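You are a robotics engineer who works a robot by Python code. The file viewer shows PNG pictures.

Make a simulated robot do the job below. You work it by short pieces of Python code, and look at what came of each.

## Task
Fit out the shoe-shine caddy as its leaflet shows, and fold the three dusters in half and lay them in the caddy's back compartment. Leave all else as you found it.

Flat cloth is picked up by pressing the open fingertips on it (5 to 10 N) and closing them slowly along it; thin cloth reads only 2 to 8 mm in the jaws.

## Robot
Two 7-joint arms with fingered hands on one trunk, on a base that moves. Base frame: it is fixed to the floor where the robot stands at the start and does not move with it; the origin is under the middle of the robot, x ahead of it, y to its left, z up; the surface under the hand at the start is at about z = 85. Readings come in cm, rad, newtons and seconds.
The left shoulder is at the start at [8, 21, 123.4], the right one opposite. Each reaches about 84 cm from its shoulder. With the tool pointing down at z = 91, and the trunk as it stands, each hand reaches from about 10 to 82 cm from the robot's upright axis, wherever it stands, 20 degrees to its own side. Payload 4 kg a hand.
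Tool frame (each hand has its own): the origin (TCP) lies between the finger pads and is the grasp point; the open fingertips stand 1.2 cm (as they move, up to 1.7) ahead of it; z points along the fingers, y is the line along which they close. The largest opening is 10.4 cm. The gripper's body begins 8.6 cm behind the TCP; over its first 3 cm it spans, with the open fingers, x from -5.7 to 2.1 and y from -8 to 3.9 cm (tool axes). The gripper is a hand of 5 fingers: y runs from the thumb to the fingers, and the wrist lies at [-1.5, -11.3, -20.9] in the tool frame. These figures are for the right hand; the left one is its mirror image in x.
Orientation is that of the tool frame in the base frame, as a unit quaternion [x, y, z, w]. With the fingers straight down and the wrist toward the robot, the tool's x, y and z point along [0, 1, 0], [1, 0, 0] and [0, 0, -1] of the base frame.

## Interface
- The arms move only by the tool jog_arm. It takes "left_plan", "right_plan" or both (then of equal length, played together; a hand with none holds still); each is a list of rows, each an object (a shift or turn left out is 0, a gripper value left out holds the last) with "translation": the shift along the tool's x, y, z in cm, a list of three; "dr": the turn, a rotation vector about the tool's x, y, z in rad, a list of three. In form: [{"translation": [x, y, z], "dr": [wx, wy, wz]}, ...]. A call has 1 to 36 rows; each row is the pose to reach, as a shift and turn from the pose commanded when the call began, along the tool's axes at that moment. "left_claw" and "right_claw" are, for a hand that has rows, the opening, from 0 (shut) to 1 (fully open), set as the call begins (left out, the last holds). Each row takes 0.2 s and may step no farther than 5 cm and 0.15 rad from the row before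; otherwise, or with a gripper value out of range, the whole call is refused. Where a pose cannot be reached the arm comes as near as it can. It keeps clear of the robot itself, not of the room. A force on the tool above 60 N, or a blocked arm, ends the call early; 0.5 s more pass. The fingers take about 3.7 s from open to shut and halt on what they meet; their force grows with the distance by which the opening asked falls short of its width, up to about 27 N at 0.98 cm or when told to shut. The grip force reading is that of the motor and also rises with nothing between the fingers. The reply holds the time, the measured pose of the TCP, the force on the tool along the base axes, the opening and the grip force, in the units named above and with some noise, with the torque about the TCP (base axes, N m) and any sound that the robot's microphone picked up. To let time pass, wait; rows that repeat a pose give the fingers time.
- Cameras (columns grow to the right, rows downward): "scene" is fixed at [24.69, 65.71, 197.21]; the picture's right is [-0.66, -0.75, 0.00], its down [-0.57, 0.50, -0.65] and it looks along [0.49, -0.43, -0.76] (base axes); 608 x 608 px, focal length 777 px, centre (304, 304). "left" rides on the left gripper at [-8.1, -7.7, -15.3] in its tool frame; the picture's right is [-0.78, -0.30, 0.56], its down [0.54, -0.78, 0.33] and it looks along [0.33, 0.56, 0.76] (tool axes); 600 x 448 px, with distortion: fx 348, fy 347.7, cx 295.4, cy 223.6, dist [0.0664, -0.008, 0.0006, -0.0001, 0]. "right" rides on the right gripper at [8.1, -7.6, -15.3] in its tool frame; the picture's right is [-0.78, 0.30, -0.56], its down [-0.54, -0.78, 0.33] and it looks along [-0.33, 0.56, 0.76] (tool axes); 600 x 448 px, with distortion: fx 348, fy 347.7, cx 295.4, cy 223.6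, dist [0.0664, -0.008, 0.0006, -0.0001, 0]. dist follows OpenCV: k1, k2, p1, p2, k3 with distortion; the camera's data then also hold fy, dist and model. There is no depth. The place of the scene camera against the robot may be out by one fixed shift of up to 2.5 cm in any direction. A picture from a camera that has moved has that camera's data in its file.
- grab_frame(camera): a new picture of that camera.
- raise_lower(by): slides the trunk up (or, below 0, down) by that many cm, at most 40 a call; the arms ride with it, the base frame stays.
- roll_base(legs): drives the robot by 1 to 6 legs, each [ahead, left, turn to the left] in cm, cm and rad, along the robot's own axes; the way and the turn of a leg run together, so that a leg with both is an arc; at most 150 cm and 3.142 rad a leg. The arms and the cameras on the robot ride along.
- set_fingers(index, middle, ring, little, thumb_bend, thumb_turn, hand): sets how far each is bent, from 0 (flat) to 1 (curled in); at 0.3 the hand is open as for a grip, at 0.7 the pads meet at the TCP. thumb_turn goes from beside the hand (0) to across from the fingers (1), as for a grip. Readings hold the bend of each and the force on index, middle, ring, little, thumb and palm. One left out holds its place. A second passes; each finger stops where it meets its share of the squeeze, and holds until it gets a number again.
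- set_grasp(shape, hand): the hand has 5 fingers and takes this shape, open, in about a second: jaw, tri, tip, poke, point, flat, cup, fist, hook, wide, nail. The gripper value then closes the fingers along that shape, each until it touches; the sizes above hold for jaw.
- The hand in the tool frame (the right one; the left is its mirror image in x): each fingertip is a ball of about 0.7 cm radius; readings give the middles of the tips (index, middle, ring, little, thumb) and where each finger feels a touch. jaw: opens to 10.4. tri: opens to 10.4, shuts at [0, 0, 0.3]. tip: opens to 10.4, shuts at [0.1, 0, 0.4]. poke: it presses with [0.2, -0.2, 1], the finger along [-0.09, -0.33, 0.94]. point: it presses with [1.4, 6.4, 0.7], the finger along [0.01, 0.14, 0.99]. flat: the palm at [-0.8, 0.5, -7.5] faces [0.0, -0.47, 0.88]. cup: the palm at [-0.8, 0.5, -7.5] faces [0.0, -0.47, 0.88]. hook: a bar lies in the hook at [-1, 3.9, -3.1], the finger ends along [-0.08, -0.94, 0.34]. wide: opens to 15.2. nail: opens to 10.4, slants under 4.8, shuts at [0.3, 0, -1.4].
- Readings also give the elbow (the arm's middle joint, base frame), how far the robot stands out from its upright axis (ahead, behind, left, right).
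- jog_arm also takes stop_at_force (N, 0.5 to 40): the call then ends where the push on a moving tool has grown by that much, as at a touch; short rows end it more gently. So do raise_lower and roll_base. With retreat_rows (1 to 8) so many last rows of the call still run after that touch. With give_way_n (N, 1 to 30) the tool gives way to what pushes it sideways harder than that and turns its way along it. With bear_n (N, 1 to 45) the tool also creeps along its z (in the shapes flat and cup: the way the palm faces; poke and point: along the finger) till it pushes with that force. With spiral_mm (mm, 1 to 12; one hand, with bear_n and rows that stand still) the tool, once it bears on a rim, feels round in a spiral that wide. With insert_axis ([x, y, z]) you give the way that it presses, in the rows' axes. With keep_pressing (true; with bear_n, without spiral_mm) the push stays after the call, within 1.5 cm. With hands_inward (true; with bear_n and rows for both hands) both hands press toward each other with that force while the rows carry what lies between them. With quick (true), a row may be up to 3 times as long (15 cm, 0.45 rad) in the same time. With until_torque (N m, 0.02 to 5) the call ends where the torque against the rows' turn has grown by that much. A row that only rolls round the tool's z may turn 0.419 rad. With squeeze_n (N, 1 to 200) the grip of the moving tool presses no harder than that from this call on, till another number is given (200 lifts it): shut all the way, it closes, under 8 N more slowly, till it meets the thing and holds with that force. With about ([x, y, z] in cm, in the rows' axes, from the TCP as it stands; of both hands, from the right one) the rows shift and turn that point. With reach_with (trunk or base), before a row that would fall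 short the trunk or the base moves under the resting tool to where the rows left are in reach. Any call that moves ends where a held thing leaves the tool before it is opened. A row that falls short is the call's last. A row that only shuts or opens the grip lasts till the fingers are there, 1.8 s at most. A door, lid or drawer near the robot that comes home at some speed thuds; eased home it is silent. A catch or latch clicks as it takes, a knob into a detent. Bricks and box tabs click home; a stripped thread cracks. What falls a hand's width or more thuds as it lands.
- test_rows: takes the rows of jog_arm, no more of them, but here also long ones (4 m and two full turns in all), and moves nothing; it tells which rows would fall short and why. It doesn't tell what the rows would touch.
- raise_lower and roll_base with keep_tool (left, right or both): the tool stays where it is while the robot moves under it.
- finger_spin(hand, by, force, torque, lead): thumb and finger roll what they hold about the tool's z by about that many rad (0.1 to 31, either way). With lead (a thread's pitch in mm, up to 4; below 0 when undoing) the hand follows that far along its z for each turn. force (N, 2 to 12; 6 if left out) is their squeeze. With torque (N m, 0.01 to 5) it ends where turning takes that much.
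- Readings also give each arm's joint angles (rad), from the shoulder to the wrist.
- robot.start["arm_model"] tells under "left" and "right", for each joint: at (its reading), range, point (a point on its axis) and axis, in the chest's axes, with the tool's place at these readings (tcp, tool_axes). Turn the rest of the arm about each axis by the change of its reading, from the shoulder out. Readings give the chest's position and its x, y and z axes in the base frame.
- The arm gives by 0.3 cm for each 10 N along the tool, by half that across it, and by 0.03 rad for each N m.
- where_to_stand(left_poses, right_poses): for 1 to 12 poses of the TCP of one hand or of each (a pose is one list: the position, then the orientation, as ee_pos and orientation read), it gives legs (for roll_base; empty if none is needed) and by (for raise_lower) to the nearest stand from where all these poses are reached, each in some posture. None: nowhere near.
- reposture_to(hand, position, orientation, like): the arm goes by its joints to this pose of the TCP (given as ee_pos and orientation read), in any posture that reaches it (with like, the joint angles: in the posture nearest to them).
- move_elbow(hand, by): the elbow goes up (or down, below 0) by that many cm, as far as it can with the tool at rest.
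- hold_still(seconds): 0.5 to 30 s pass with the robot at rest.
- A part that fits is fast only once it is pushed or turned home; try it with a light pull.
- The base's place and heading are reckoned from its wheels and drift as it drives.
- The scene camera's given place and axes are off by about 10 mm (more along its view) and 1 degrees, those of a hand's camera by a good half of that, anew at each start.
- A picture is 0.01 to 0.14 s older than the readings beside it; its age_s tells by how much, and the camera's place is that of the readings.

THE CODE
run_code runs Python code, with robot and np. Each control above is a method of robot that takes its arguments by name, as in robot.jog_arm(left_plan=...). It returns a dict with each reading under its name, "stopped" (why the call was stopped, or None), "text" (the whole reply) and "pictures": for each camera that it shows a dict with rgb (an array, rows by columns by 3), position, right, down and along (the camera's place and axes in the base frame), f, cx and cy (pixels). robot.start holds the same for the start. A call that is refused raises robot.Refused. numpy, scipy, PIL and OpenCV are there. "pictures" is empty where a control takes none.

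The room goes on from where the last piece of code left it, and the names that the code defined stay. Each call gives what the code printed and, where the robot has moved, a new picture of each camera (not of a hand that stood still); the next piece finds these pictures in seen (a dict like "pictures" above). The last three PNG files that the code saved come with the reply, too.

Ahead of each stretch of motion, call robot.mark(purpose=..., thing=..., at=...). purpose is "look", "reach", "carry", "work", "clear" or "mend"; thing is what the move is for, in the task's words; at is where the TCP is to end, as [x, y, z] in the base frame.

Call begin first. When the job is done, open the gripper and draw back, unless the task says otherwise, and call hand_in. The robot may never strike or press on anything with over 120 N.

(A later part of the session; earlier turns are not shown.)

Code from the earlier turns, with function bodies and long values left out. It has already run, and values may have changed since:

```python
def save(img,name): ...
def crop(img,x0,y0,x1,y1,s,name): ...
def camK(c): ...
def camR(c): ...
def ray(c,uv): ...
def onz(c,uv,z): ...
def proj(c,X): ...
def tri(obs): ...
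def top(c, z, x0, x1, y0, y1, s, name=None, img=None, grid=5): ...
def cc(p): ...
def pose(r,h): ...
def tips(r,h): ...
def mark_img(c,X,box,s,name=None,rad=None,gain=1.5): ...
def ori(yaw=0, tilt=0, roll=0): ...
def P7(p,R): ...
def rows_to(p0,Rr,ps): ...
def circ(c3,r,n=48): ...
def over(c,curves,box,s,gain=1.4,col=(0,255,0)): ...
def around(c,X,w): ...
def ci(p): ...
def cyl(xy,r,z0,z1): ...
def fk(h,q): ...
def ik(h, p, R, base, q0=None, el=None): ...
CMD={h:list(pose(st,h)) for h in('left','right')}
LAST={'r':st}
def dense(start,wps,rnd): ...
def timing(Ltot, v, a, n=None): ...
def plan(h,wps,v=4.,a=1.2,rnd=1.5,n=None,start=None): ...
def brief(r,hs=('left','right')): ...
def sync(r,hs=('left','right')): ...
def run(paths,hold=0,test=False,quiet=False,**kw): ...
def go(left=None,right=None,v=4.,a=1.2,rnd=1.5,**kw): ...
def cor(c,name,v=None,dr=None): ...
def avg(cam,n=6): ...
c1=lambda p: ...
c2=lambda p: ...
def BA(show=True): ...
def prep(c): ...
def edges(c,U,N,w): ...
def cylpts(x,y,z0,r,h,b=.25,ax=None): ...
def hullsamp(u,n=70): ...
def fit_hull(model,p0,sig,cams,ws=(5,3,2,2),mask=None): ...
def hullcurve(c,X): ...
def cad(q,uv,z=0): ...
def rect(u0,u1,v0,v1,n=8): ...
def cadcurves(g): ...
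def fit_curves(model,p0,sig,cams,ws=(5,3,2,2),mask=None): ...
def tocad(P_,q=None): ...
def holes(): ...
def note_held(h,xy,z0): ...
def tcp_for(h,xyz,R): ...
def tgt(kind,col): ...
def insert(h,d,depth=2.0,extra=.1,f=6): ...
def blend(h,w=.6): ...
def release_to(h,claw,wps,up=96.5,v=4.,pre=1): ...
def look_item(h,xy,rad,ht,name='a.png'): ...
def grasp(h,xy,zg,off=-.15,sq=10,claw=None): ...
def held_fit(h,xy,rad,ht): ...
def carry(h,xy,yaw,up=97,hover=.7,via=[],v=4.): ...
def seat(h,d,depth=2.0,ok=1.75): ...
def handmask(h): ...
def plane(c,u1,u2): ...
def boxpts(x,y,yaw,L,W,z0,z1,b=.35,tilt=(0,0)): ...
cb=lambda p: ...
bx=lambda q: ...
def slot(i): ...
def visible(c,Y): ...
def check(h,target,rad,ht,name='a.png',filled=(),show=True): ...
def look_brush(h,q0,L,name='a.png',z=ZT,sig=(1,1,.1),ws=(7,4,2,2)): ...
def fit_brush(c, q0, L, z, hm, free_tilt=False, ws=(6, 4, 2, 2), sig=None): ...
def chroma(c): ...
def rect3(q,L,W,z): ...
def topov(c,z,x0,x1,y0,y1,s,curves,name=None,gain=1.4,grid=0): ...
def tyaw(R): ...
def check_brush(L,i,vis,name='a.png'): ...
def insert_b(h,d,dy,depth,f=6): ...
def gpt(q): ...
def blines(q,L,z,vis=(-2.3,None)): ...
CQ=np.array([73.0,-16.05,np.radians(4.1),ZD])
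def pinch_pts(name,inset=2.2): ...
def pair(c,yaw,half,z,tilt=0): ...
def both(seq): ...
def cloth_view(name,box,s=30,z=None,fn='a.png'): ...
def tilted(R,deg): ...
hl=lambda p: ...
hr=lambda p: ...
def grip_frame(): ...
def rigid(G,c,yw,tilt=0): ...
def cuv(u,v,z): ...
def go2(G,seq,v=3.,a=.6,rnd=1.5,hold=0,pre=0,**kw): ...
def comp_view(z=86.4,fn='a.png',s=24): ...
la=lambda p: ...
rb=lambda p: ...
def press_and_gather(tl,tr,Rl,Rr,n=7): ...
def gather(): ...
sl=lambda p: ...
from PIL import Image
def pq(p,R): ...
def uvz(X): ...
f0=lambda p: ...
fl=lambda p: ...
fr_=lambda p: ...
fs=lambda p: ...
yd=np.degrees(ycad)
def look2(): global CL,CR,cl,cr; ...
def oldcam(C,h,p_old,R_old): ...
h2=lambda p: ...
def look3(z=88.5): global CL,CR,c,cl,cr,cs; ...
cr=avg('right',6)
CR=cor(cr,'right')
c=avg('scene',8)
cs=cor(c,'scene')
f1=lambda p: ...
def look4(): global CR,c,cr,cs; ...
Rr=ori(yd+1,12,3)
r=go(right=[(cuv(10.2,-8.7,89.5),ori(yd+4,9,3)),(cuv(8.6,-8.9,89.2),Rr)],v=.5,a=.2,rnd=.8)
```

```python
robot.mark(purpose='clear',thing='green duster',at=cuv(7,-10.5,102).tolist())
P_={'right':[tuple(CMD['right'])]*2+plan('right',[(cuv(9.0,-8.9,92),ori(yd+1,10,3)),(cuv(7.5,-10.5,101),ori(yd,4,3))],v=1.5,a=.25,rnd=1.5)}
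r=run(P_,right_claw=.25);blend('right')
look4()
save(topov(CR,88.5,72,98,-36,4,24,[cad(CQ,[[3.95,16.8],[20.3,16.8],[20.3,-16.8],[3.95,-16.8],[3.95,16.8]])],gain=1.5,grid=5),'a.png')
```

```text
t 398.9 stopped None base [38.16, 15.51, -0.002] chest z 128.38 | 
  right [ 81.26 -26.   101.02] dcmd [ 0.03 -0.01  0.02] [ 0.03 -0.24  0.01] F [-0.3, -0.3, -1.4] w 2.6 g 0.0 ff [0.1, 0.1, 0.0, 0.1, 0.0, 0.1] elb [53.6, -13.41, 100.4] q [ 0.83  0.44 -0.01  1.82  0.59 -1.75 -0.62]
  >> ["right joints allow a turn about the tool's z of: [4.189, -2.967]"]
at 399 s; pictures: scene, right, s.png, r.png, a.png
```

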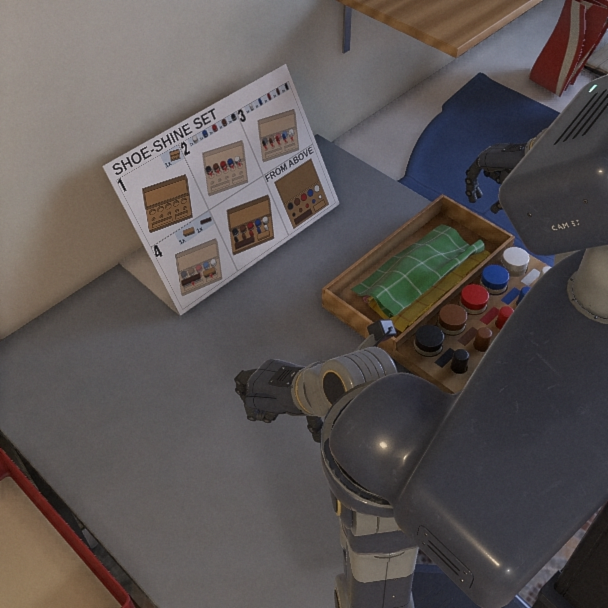

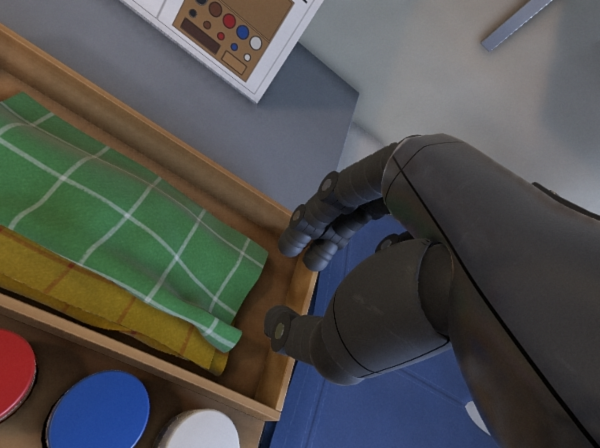

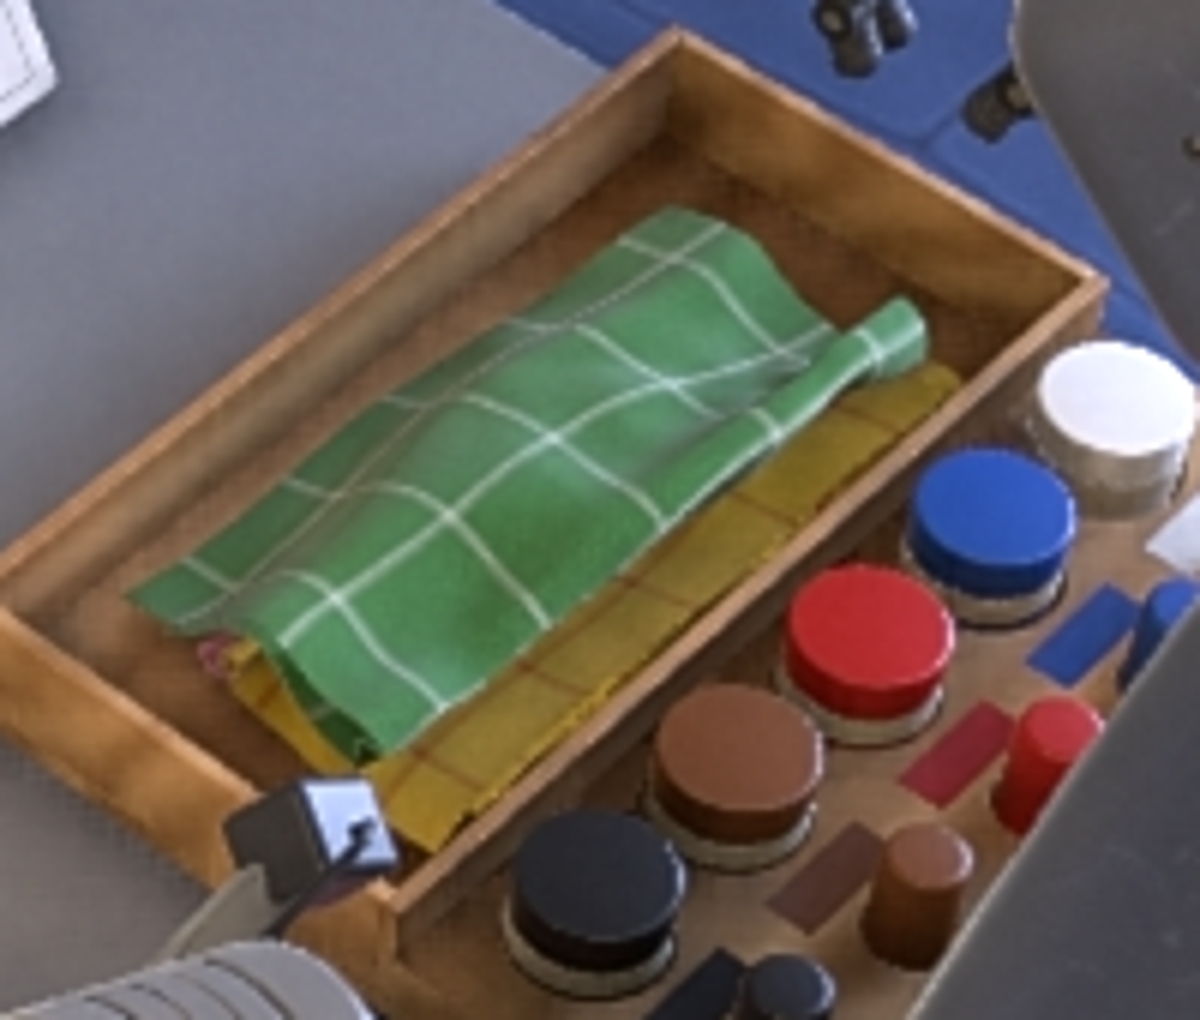

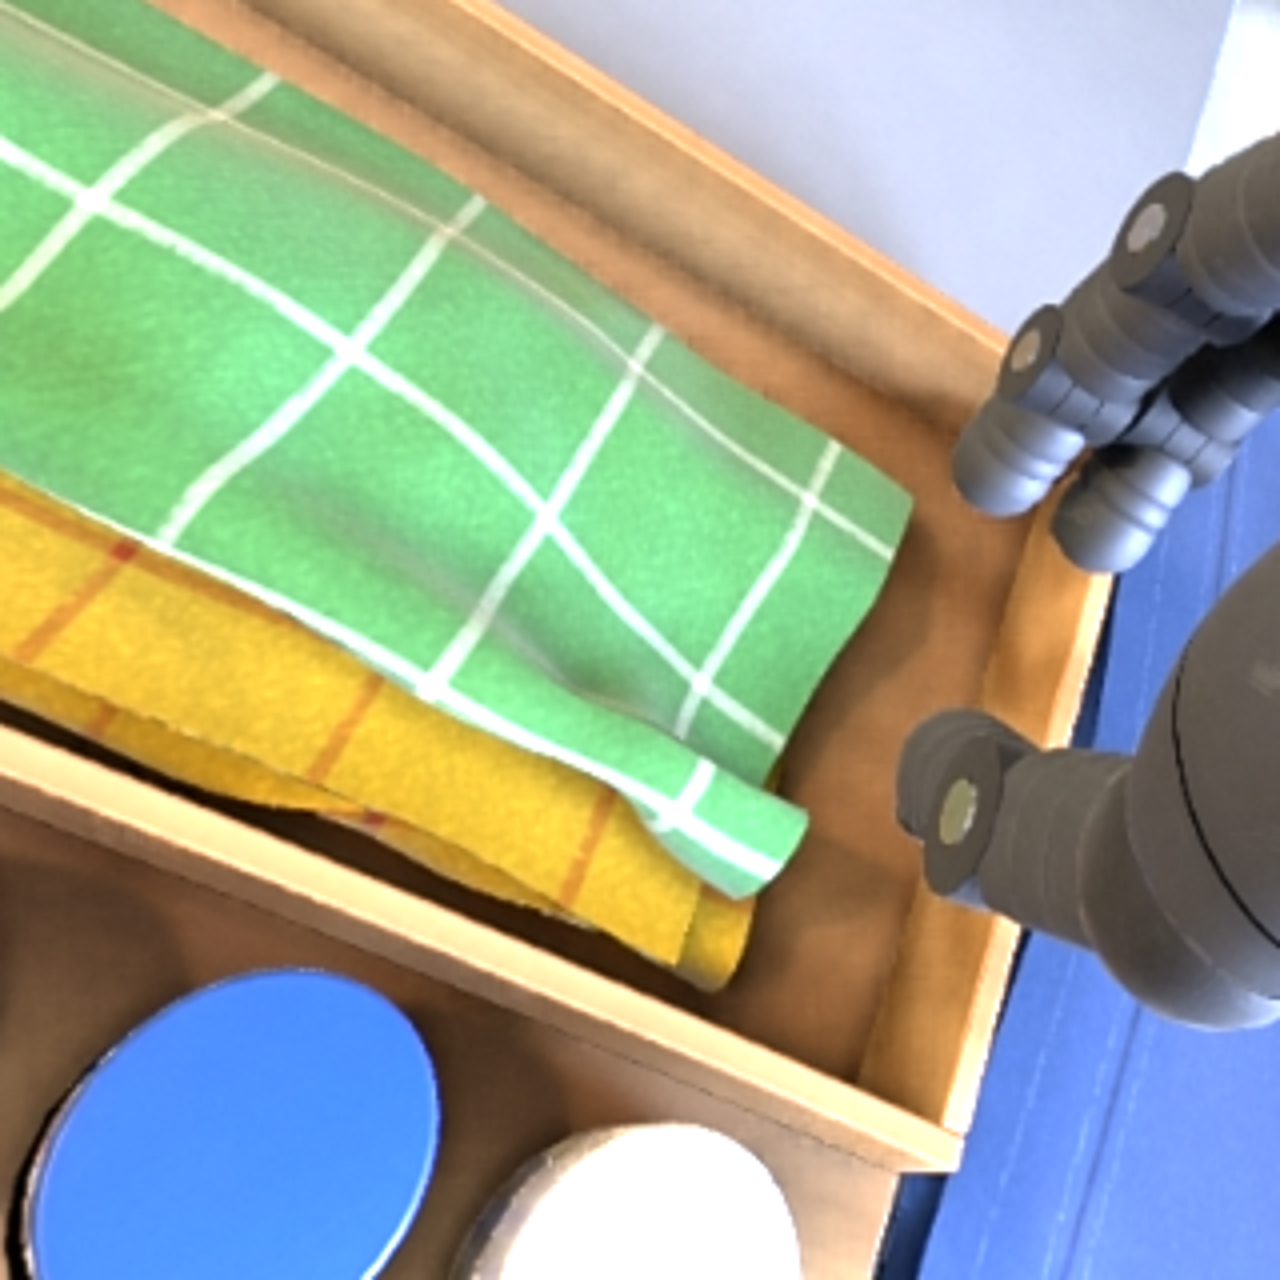

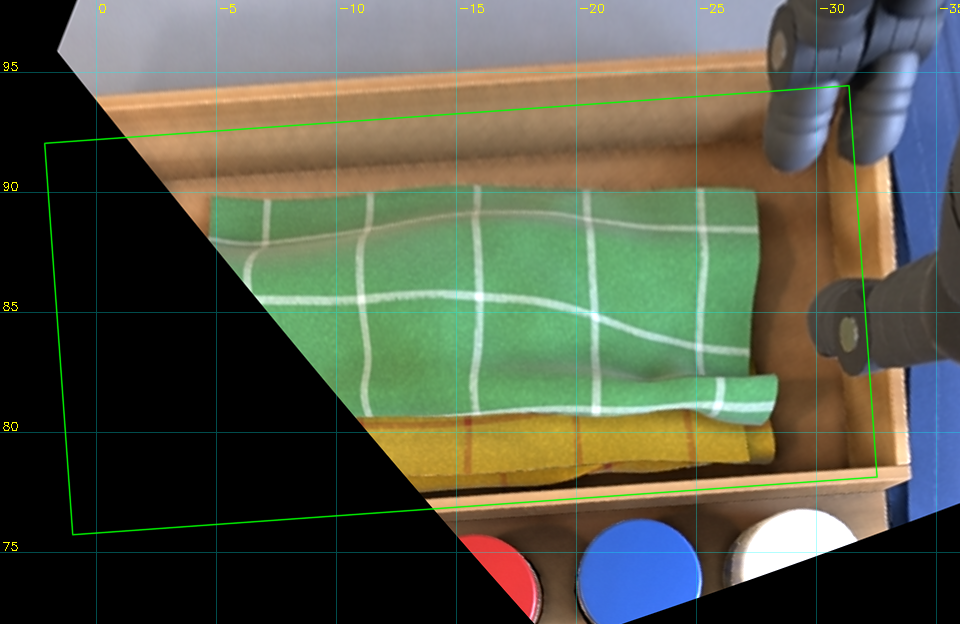

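```python
robot.mark(purpose='clear',thing='caddy',at=[56,-33,106])
W=[([79,-27.5,106],ori(yd,4,2))]
go(right=W,v=.7,a=.3,test=True)
r=go(right=W,v=.7,a=.3,right_claw=1)
r=robot.roll_base(legs=[[-23,-5,0]]);LAST['r']=r;sync(r);print(r['stopped']);brief(r,['left','right'])
c=avg('scene',10);cs=cor(c,'scene')
Image.fromarray(np.clip(c['rgb']*1.25,0,255).astype(np.uint8)).resize((1216,1216),Image.LANCZOS).save('s.png')
a=np.clip(c['rgb'][180:420,310:608]*1.5,0,255).astype(np.uint8);Image.fromarray(a).resize((298*4,240*4),Image.BICUBIC).save('a.png')
Image.fromarray(robot.start['pictures']['scene']['rgb'].astype(np.uint8)).resize((912,912),Image.LANCZOS).save('b.png')
```

```text
11 rows: every row is in reach
right fingertips at the last pose, as now bent (base frame): [[80.9, -26.5, 105.7], [81.2, -28.3, 105.7], [78.1, -30.3, 111.3], [78.1, -31.5, 112.0], [76.9, -27.7, 105.5]]
t 401.6 stopped None base [38.16, 15.51, -0.002] chest z 128.46 | 
  right [ 78.99 -27.53 105.99] dcmd [-0.01 -0.03 -0.01] [-0.04  0.19  0.05] F [-0.5, 0.2, 0.0] w 9.8 g 0.0 ff [0.1, 0.0, 0.1, 0.0, 0.0, 0.0] elb [55.0, -16.5, 102.1] q [ 0.9   0.56 -0.01  1.87  0.64 -1.93 -0.57]
  >> ["right joints allow a turn about the tool's z of: [4.189, -2.967]"]
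None
t 403.9 stopped None base [15.88, 10.67, -0.011] chest z 128.46 | 
  left [ 48.52  25.1  103.48] dcmd [0. 0. 0.] [0. 0. 0.] F [-0.6, 0.5, 0.6] w 10.19 g 0.0 ff [0.0, 0.0, 0.1, 0.0, 0.0, 0.0] elb [22.3, 33.2, 98.5] q [-0.58 -0.02  0.    2.52 -0.52 -1.92  0.49]
  right [ 56.68 -32.55 105.96] dcmd [0. 0. 0.] [0. 0. 0.] F [0.1, 1.2, -1.5] w 9.8 g 0.0 ff [0.0, 0.1, 0.1, 0.0, 0.0, 0.0] elb [32.8, -21.5, 102.1] q [ 0.9   0.56 -0.01  1.87  0.64 -1.92 -0.57]
at 404 s; pictures: scene, right, left, s.png, a.png, b.png
```

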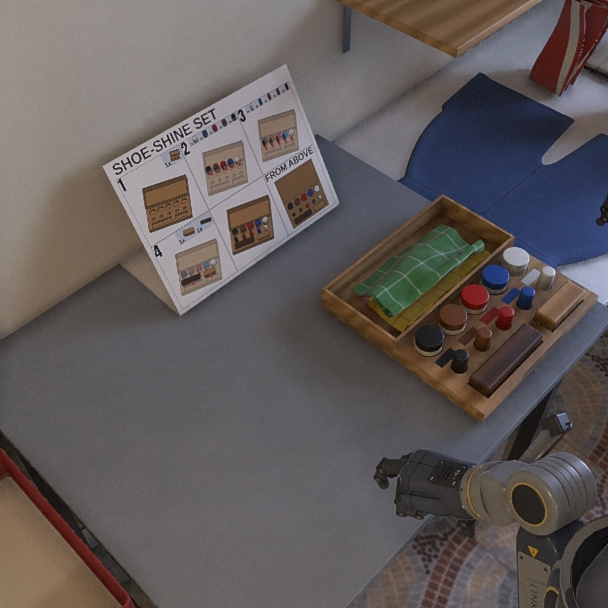

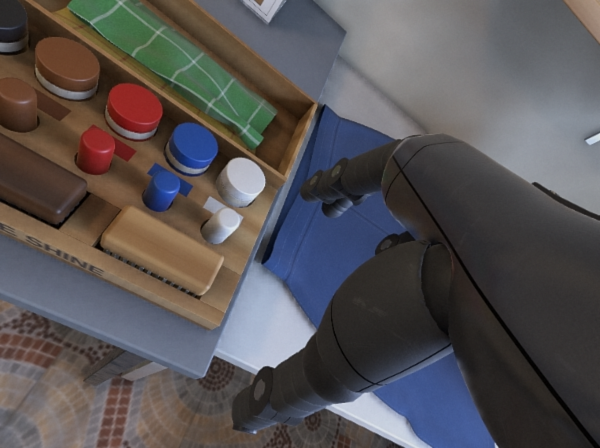

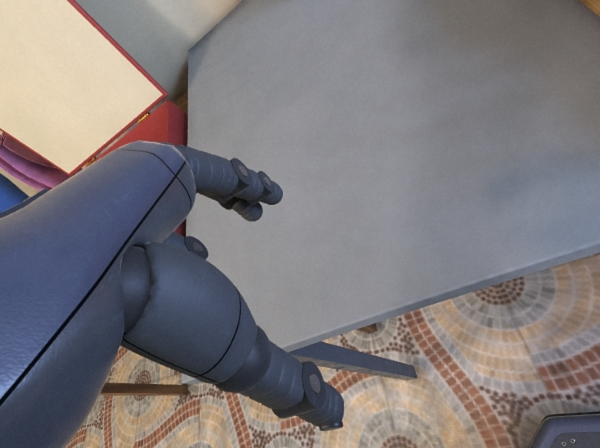

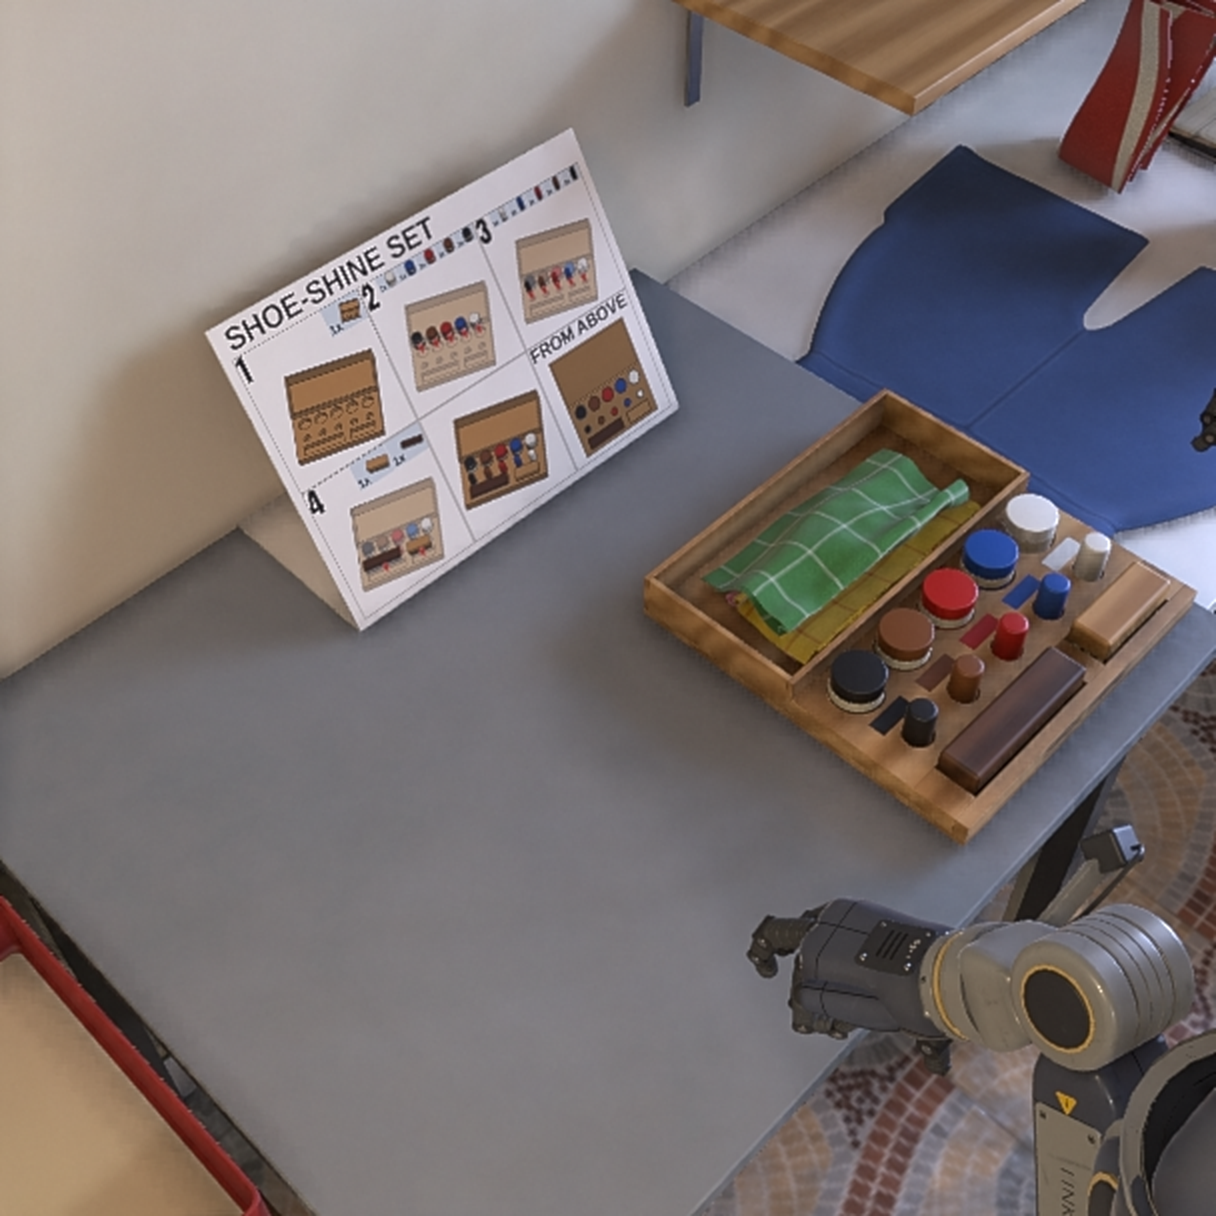

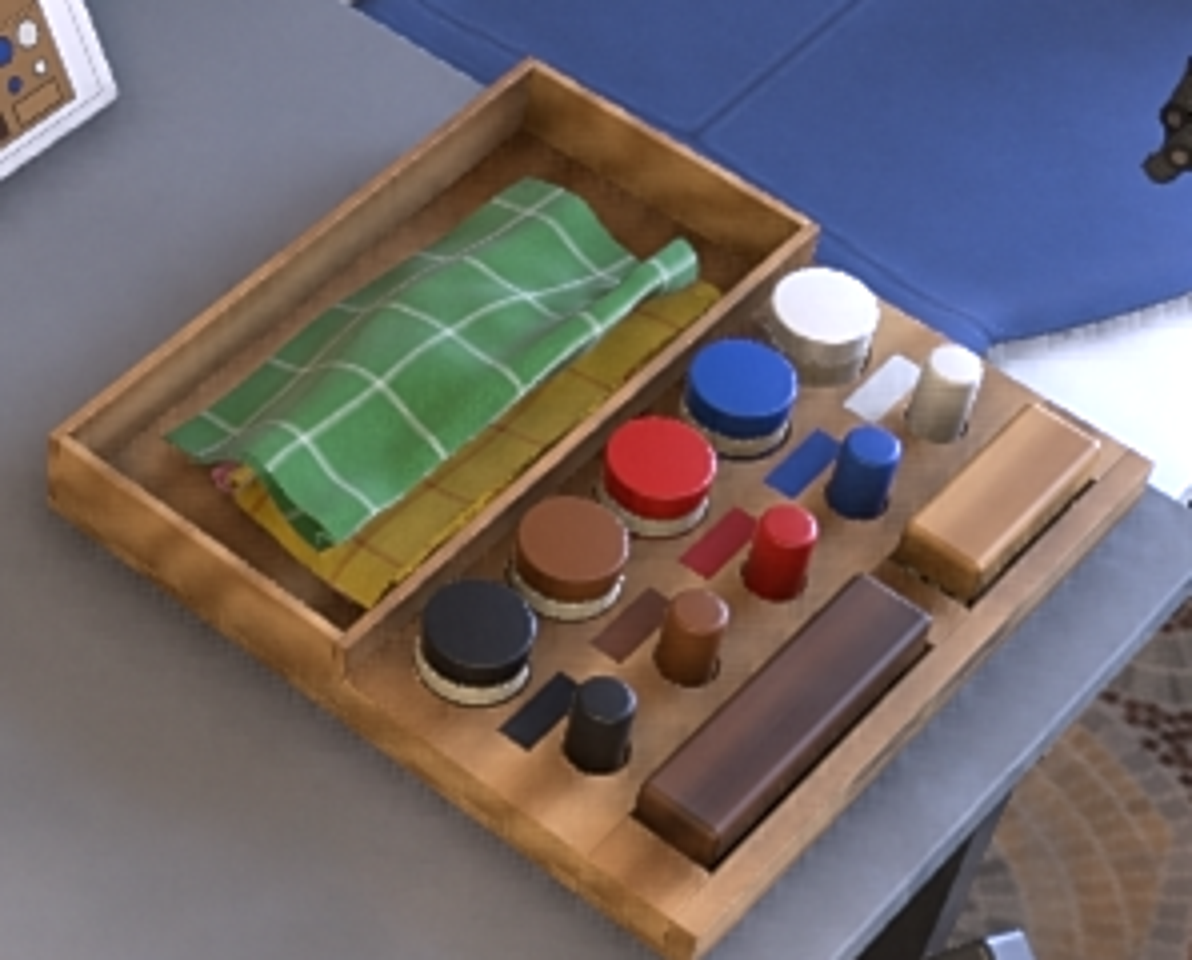

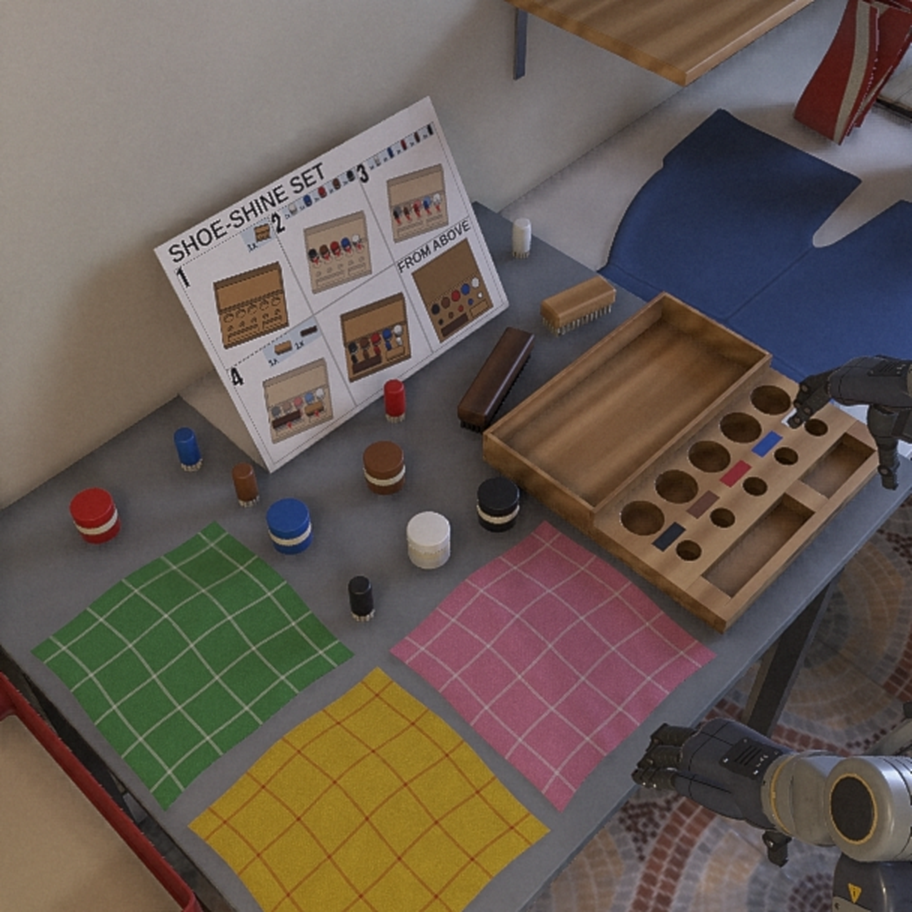

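Request:
hand_in()

```text
Handed in.
```

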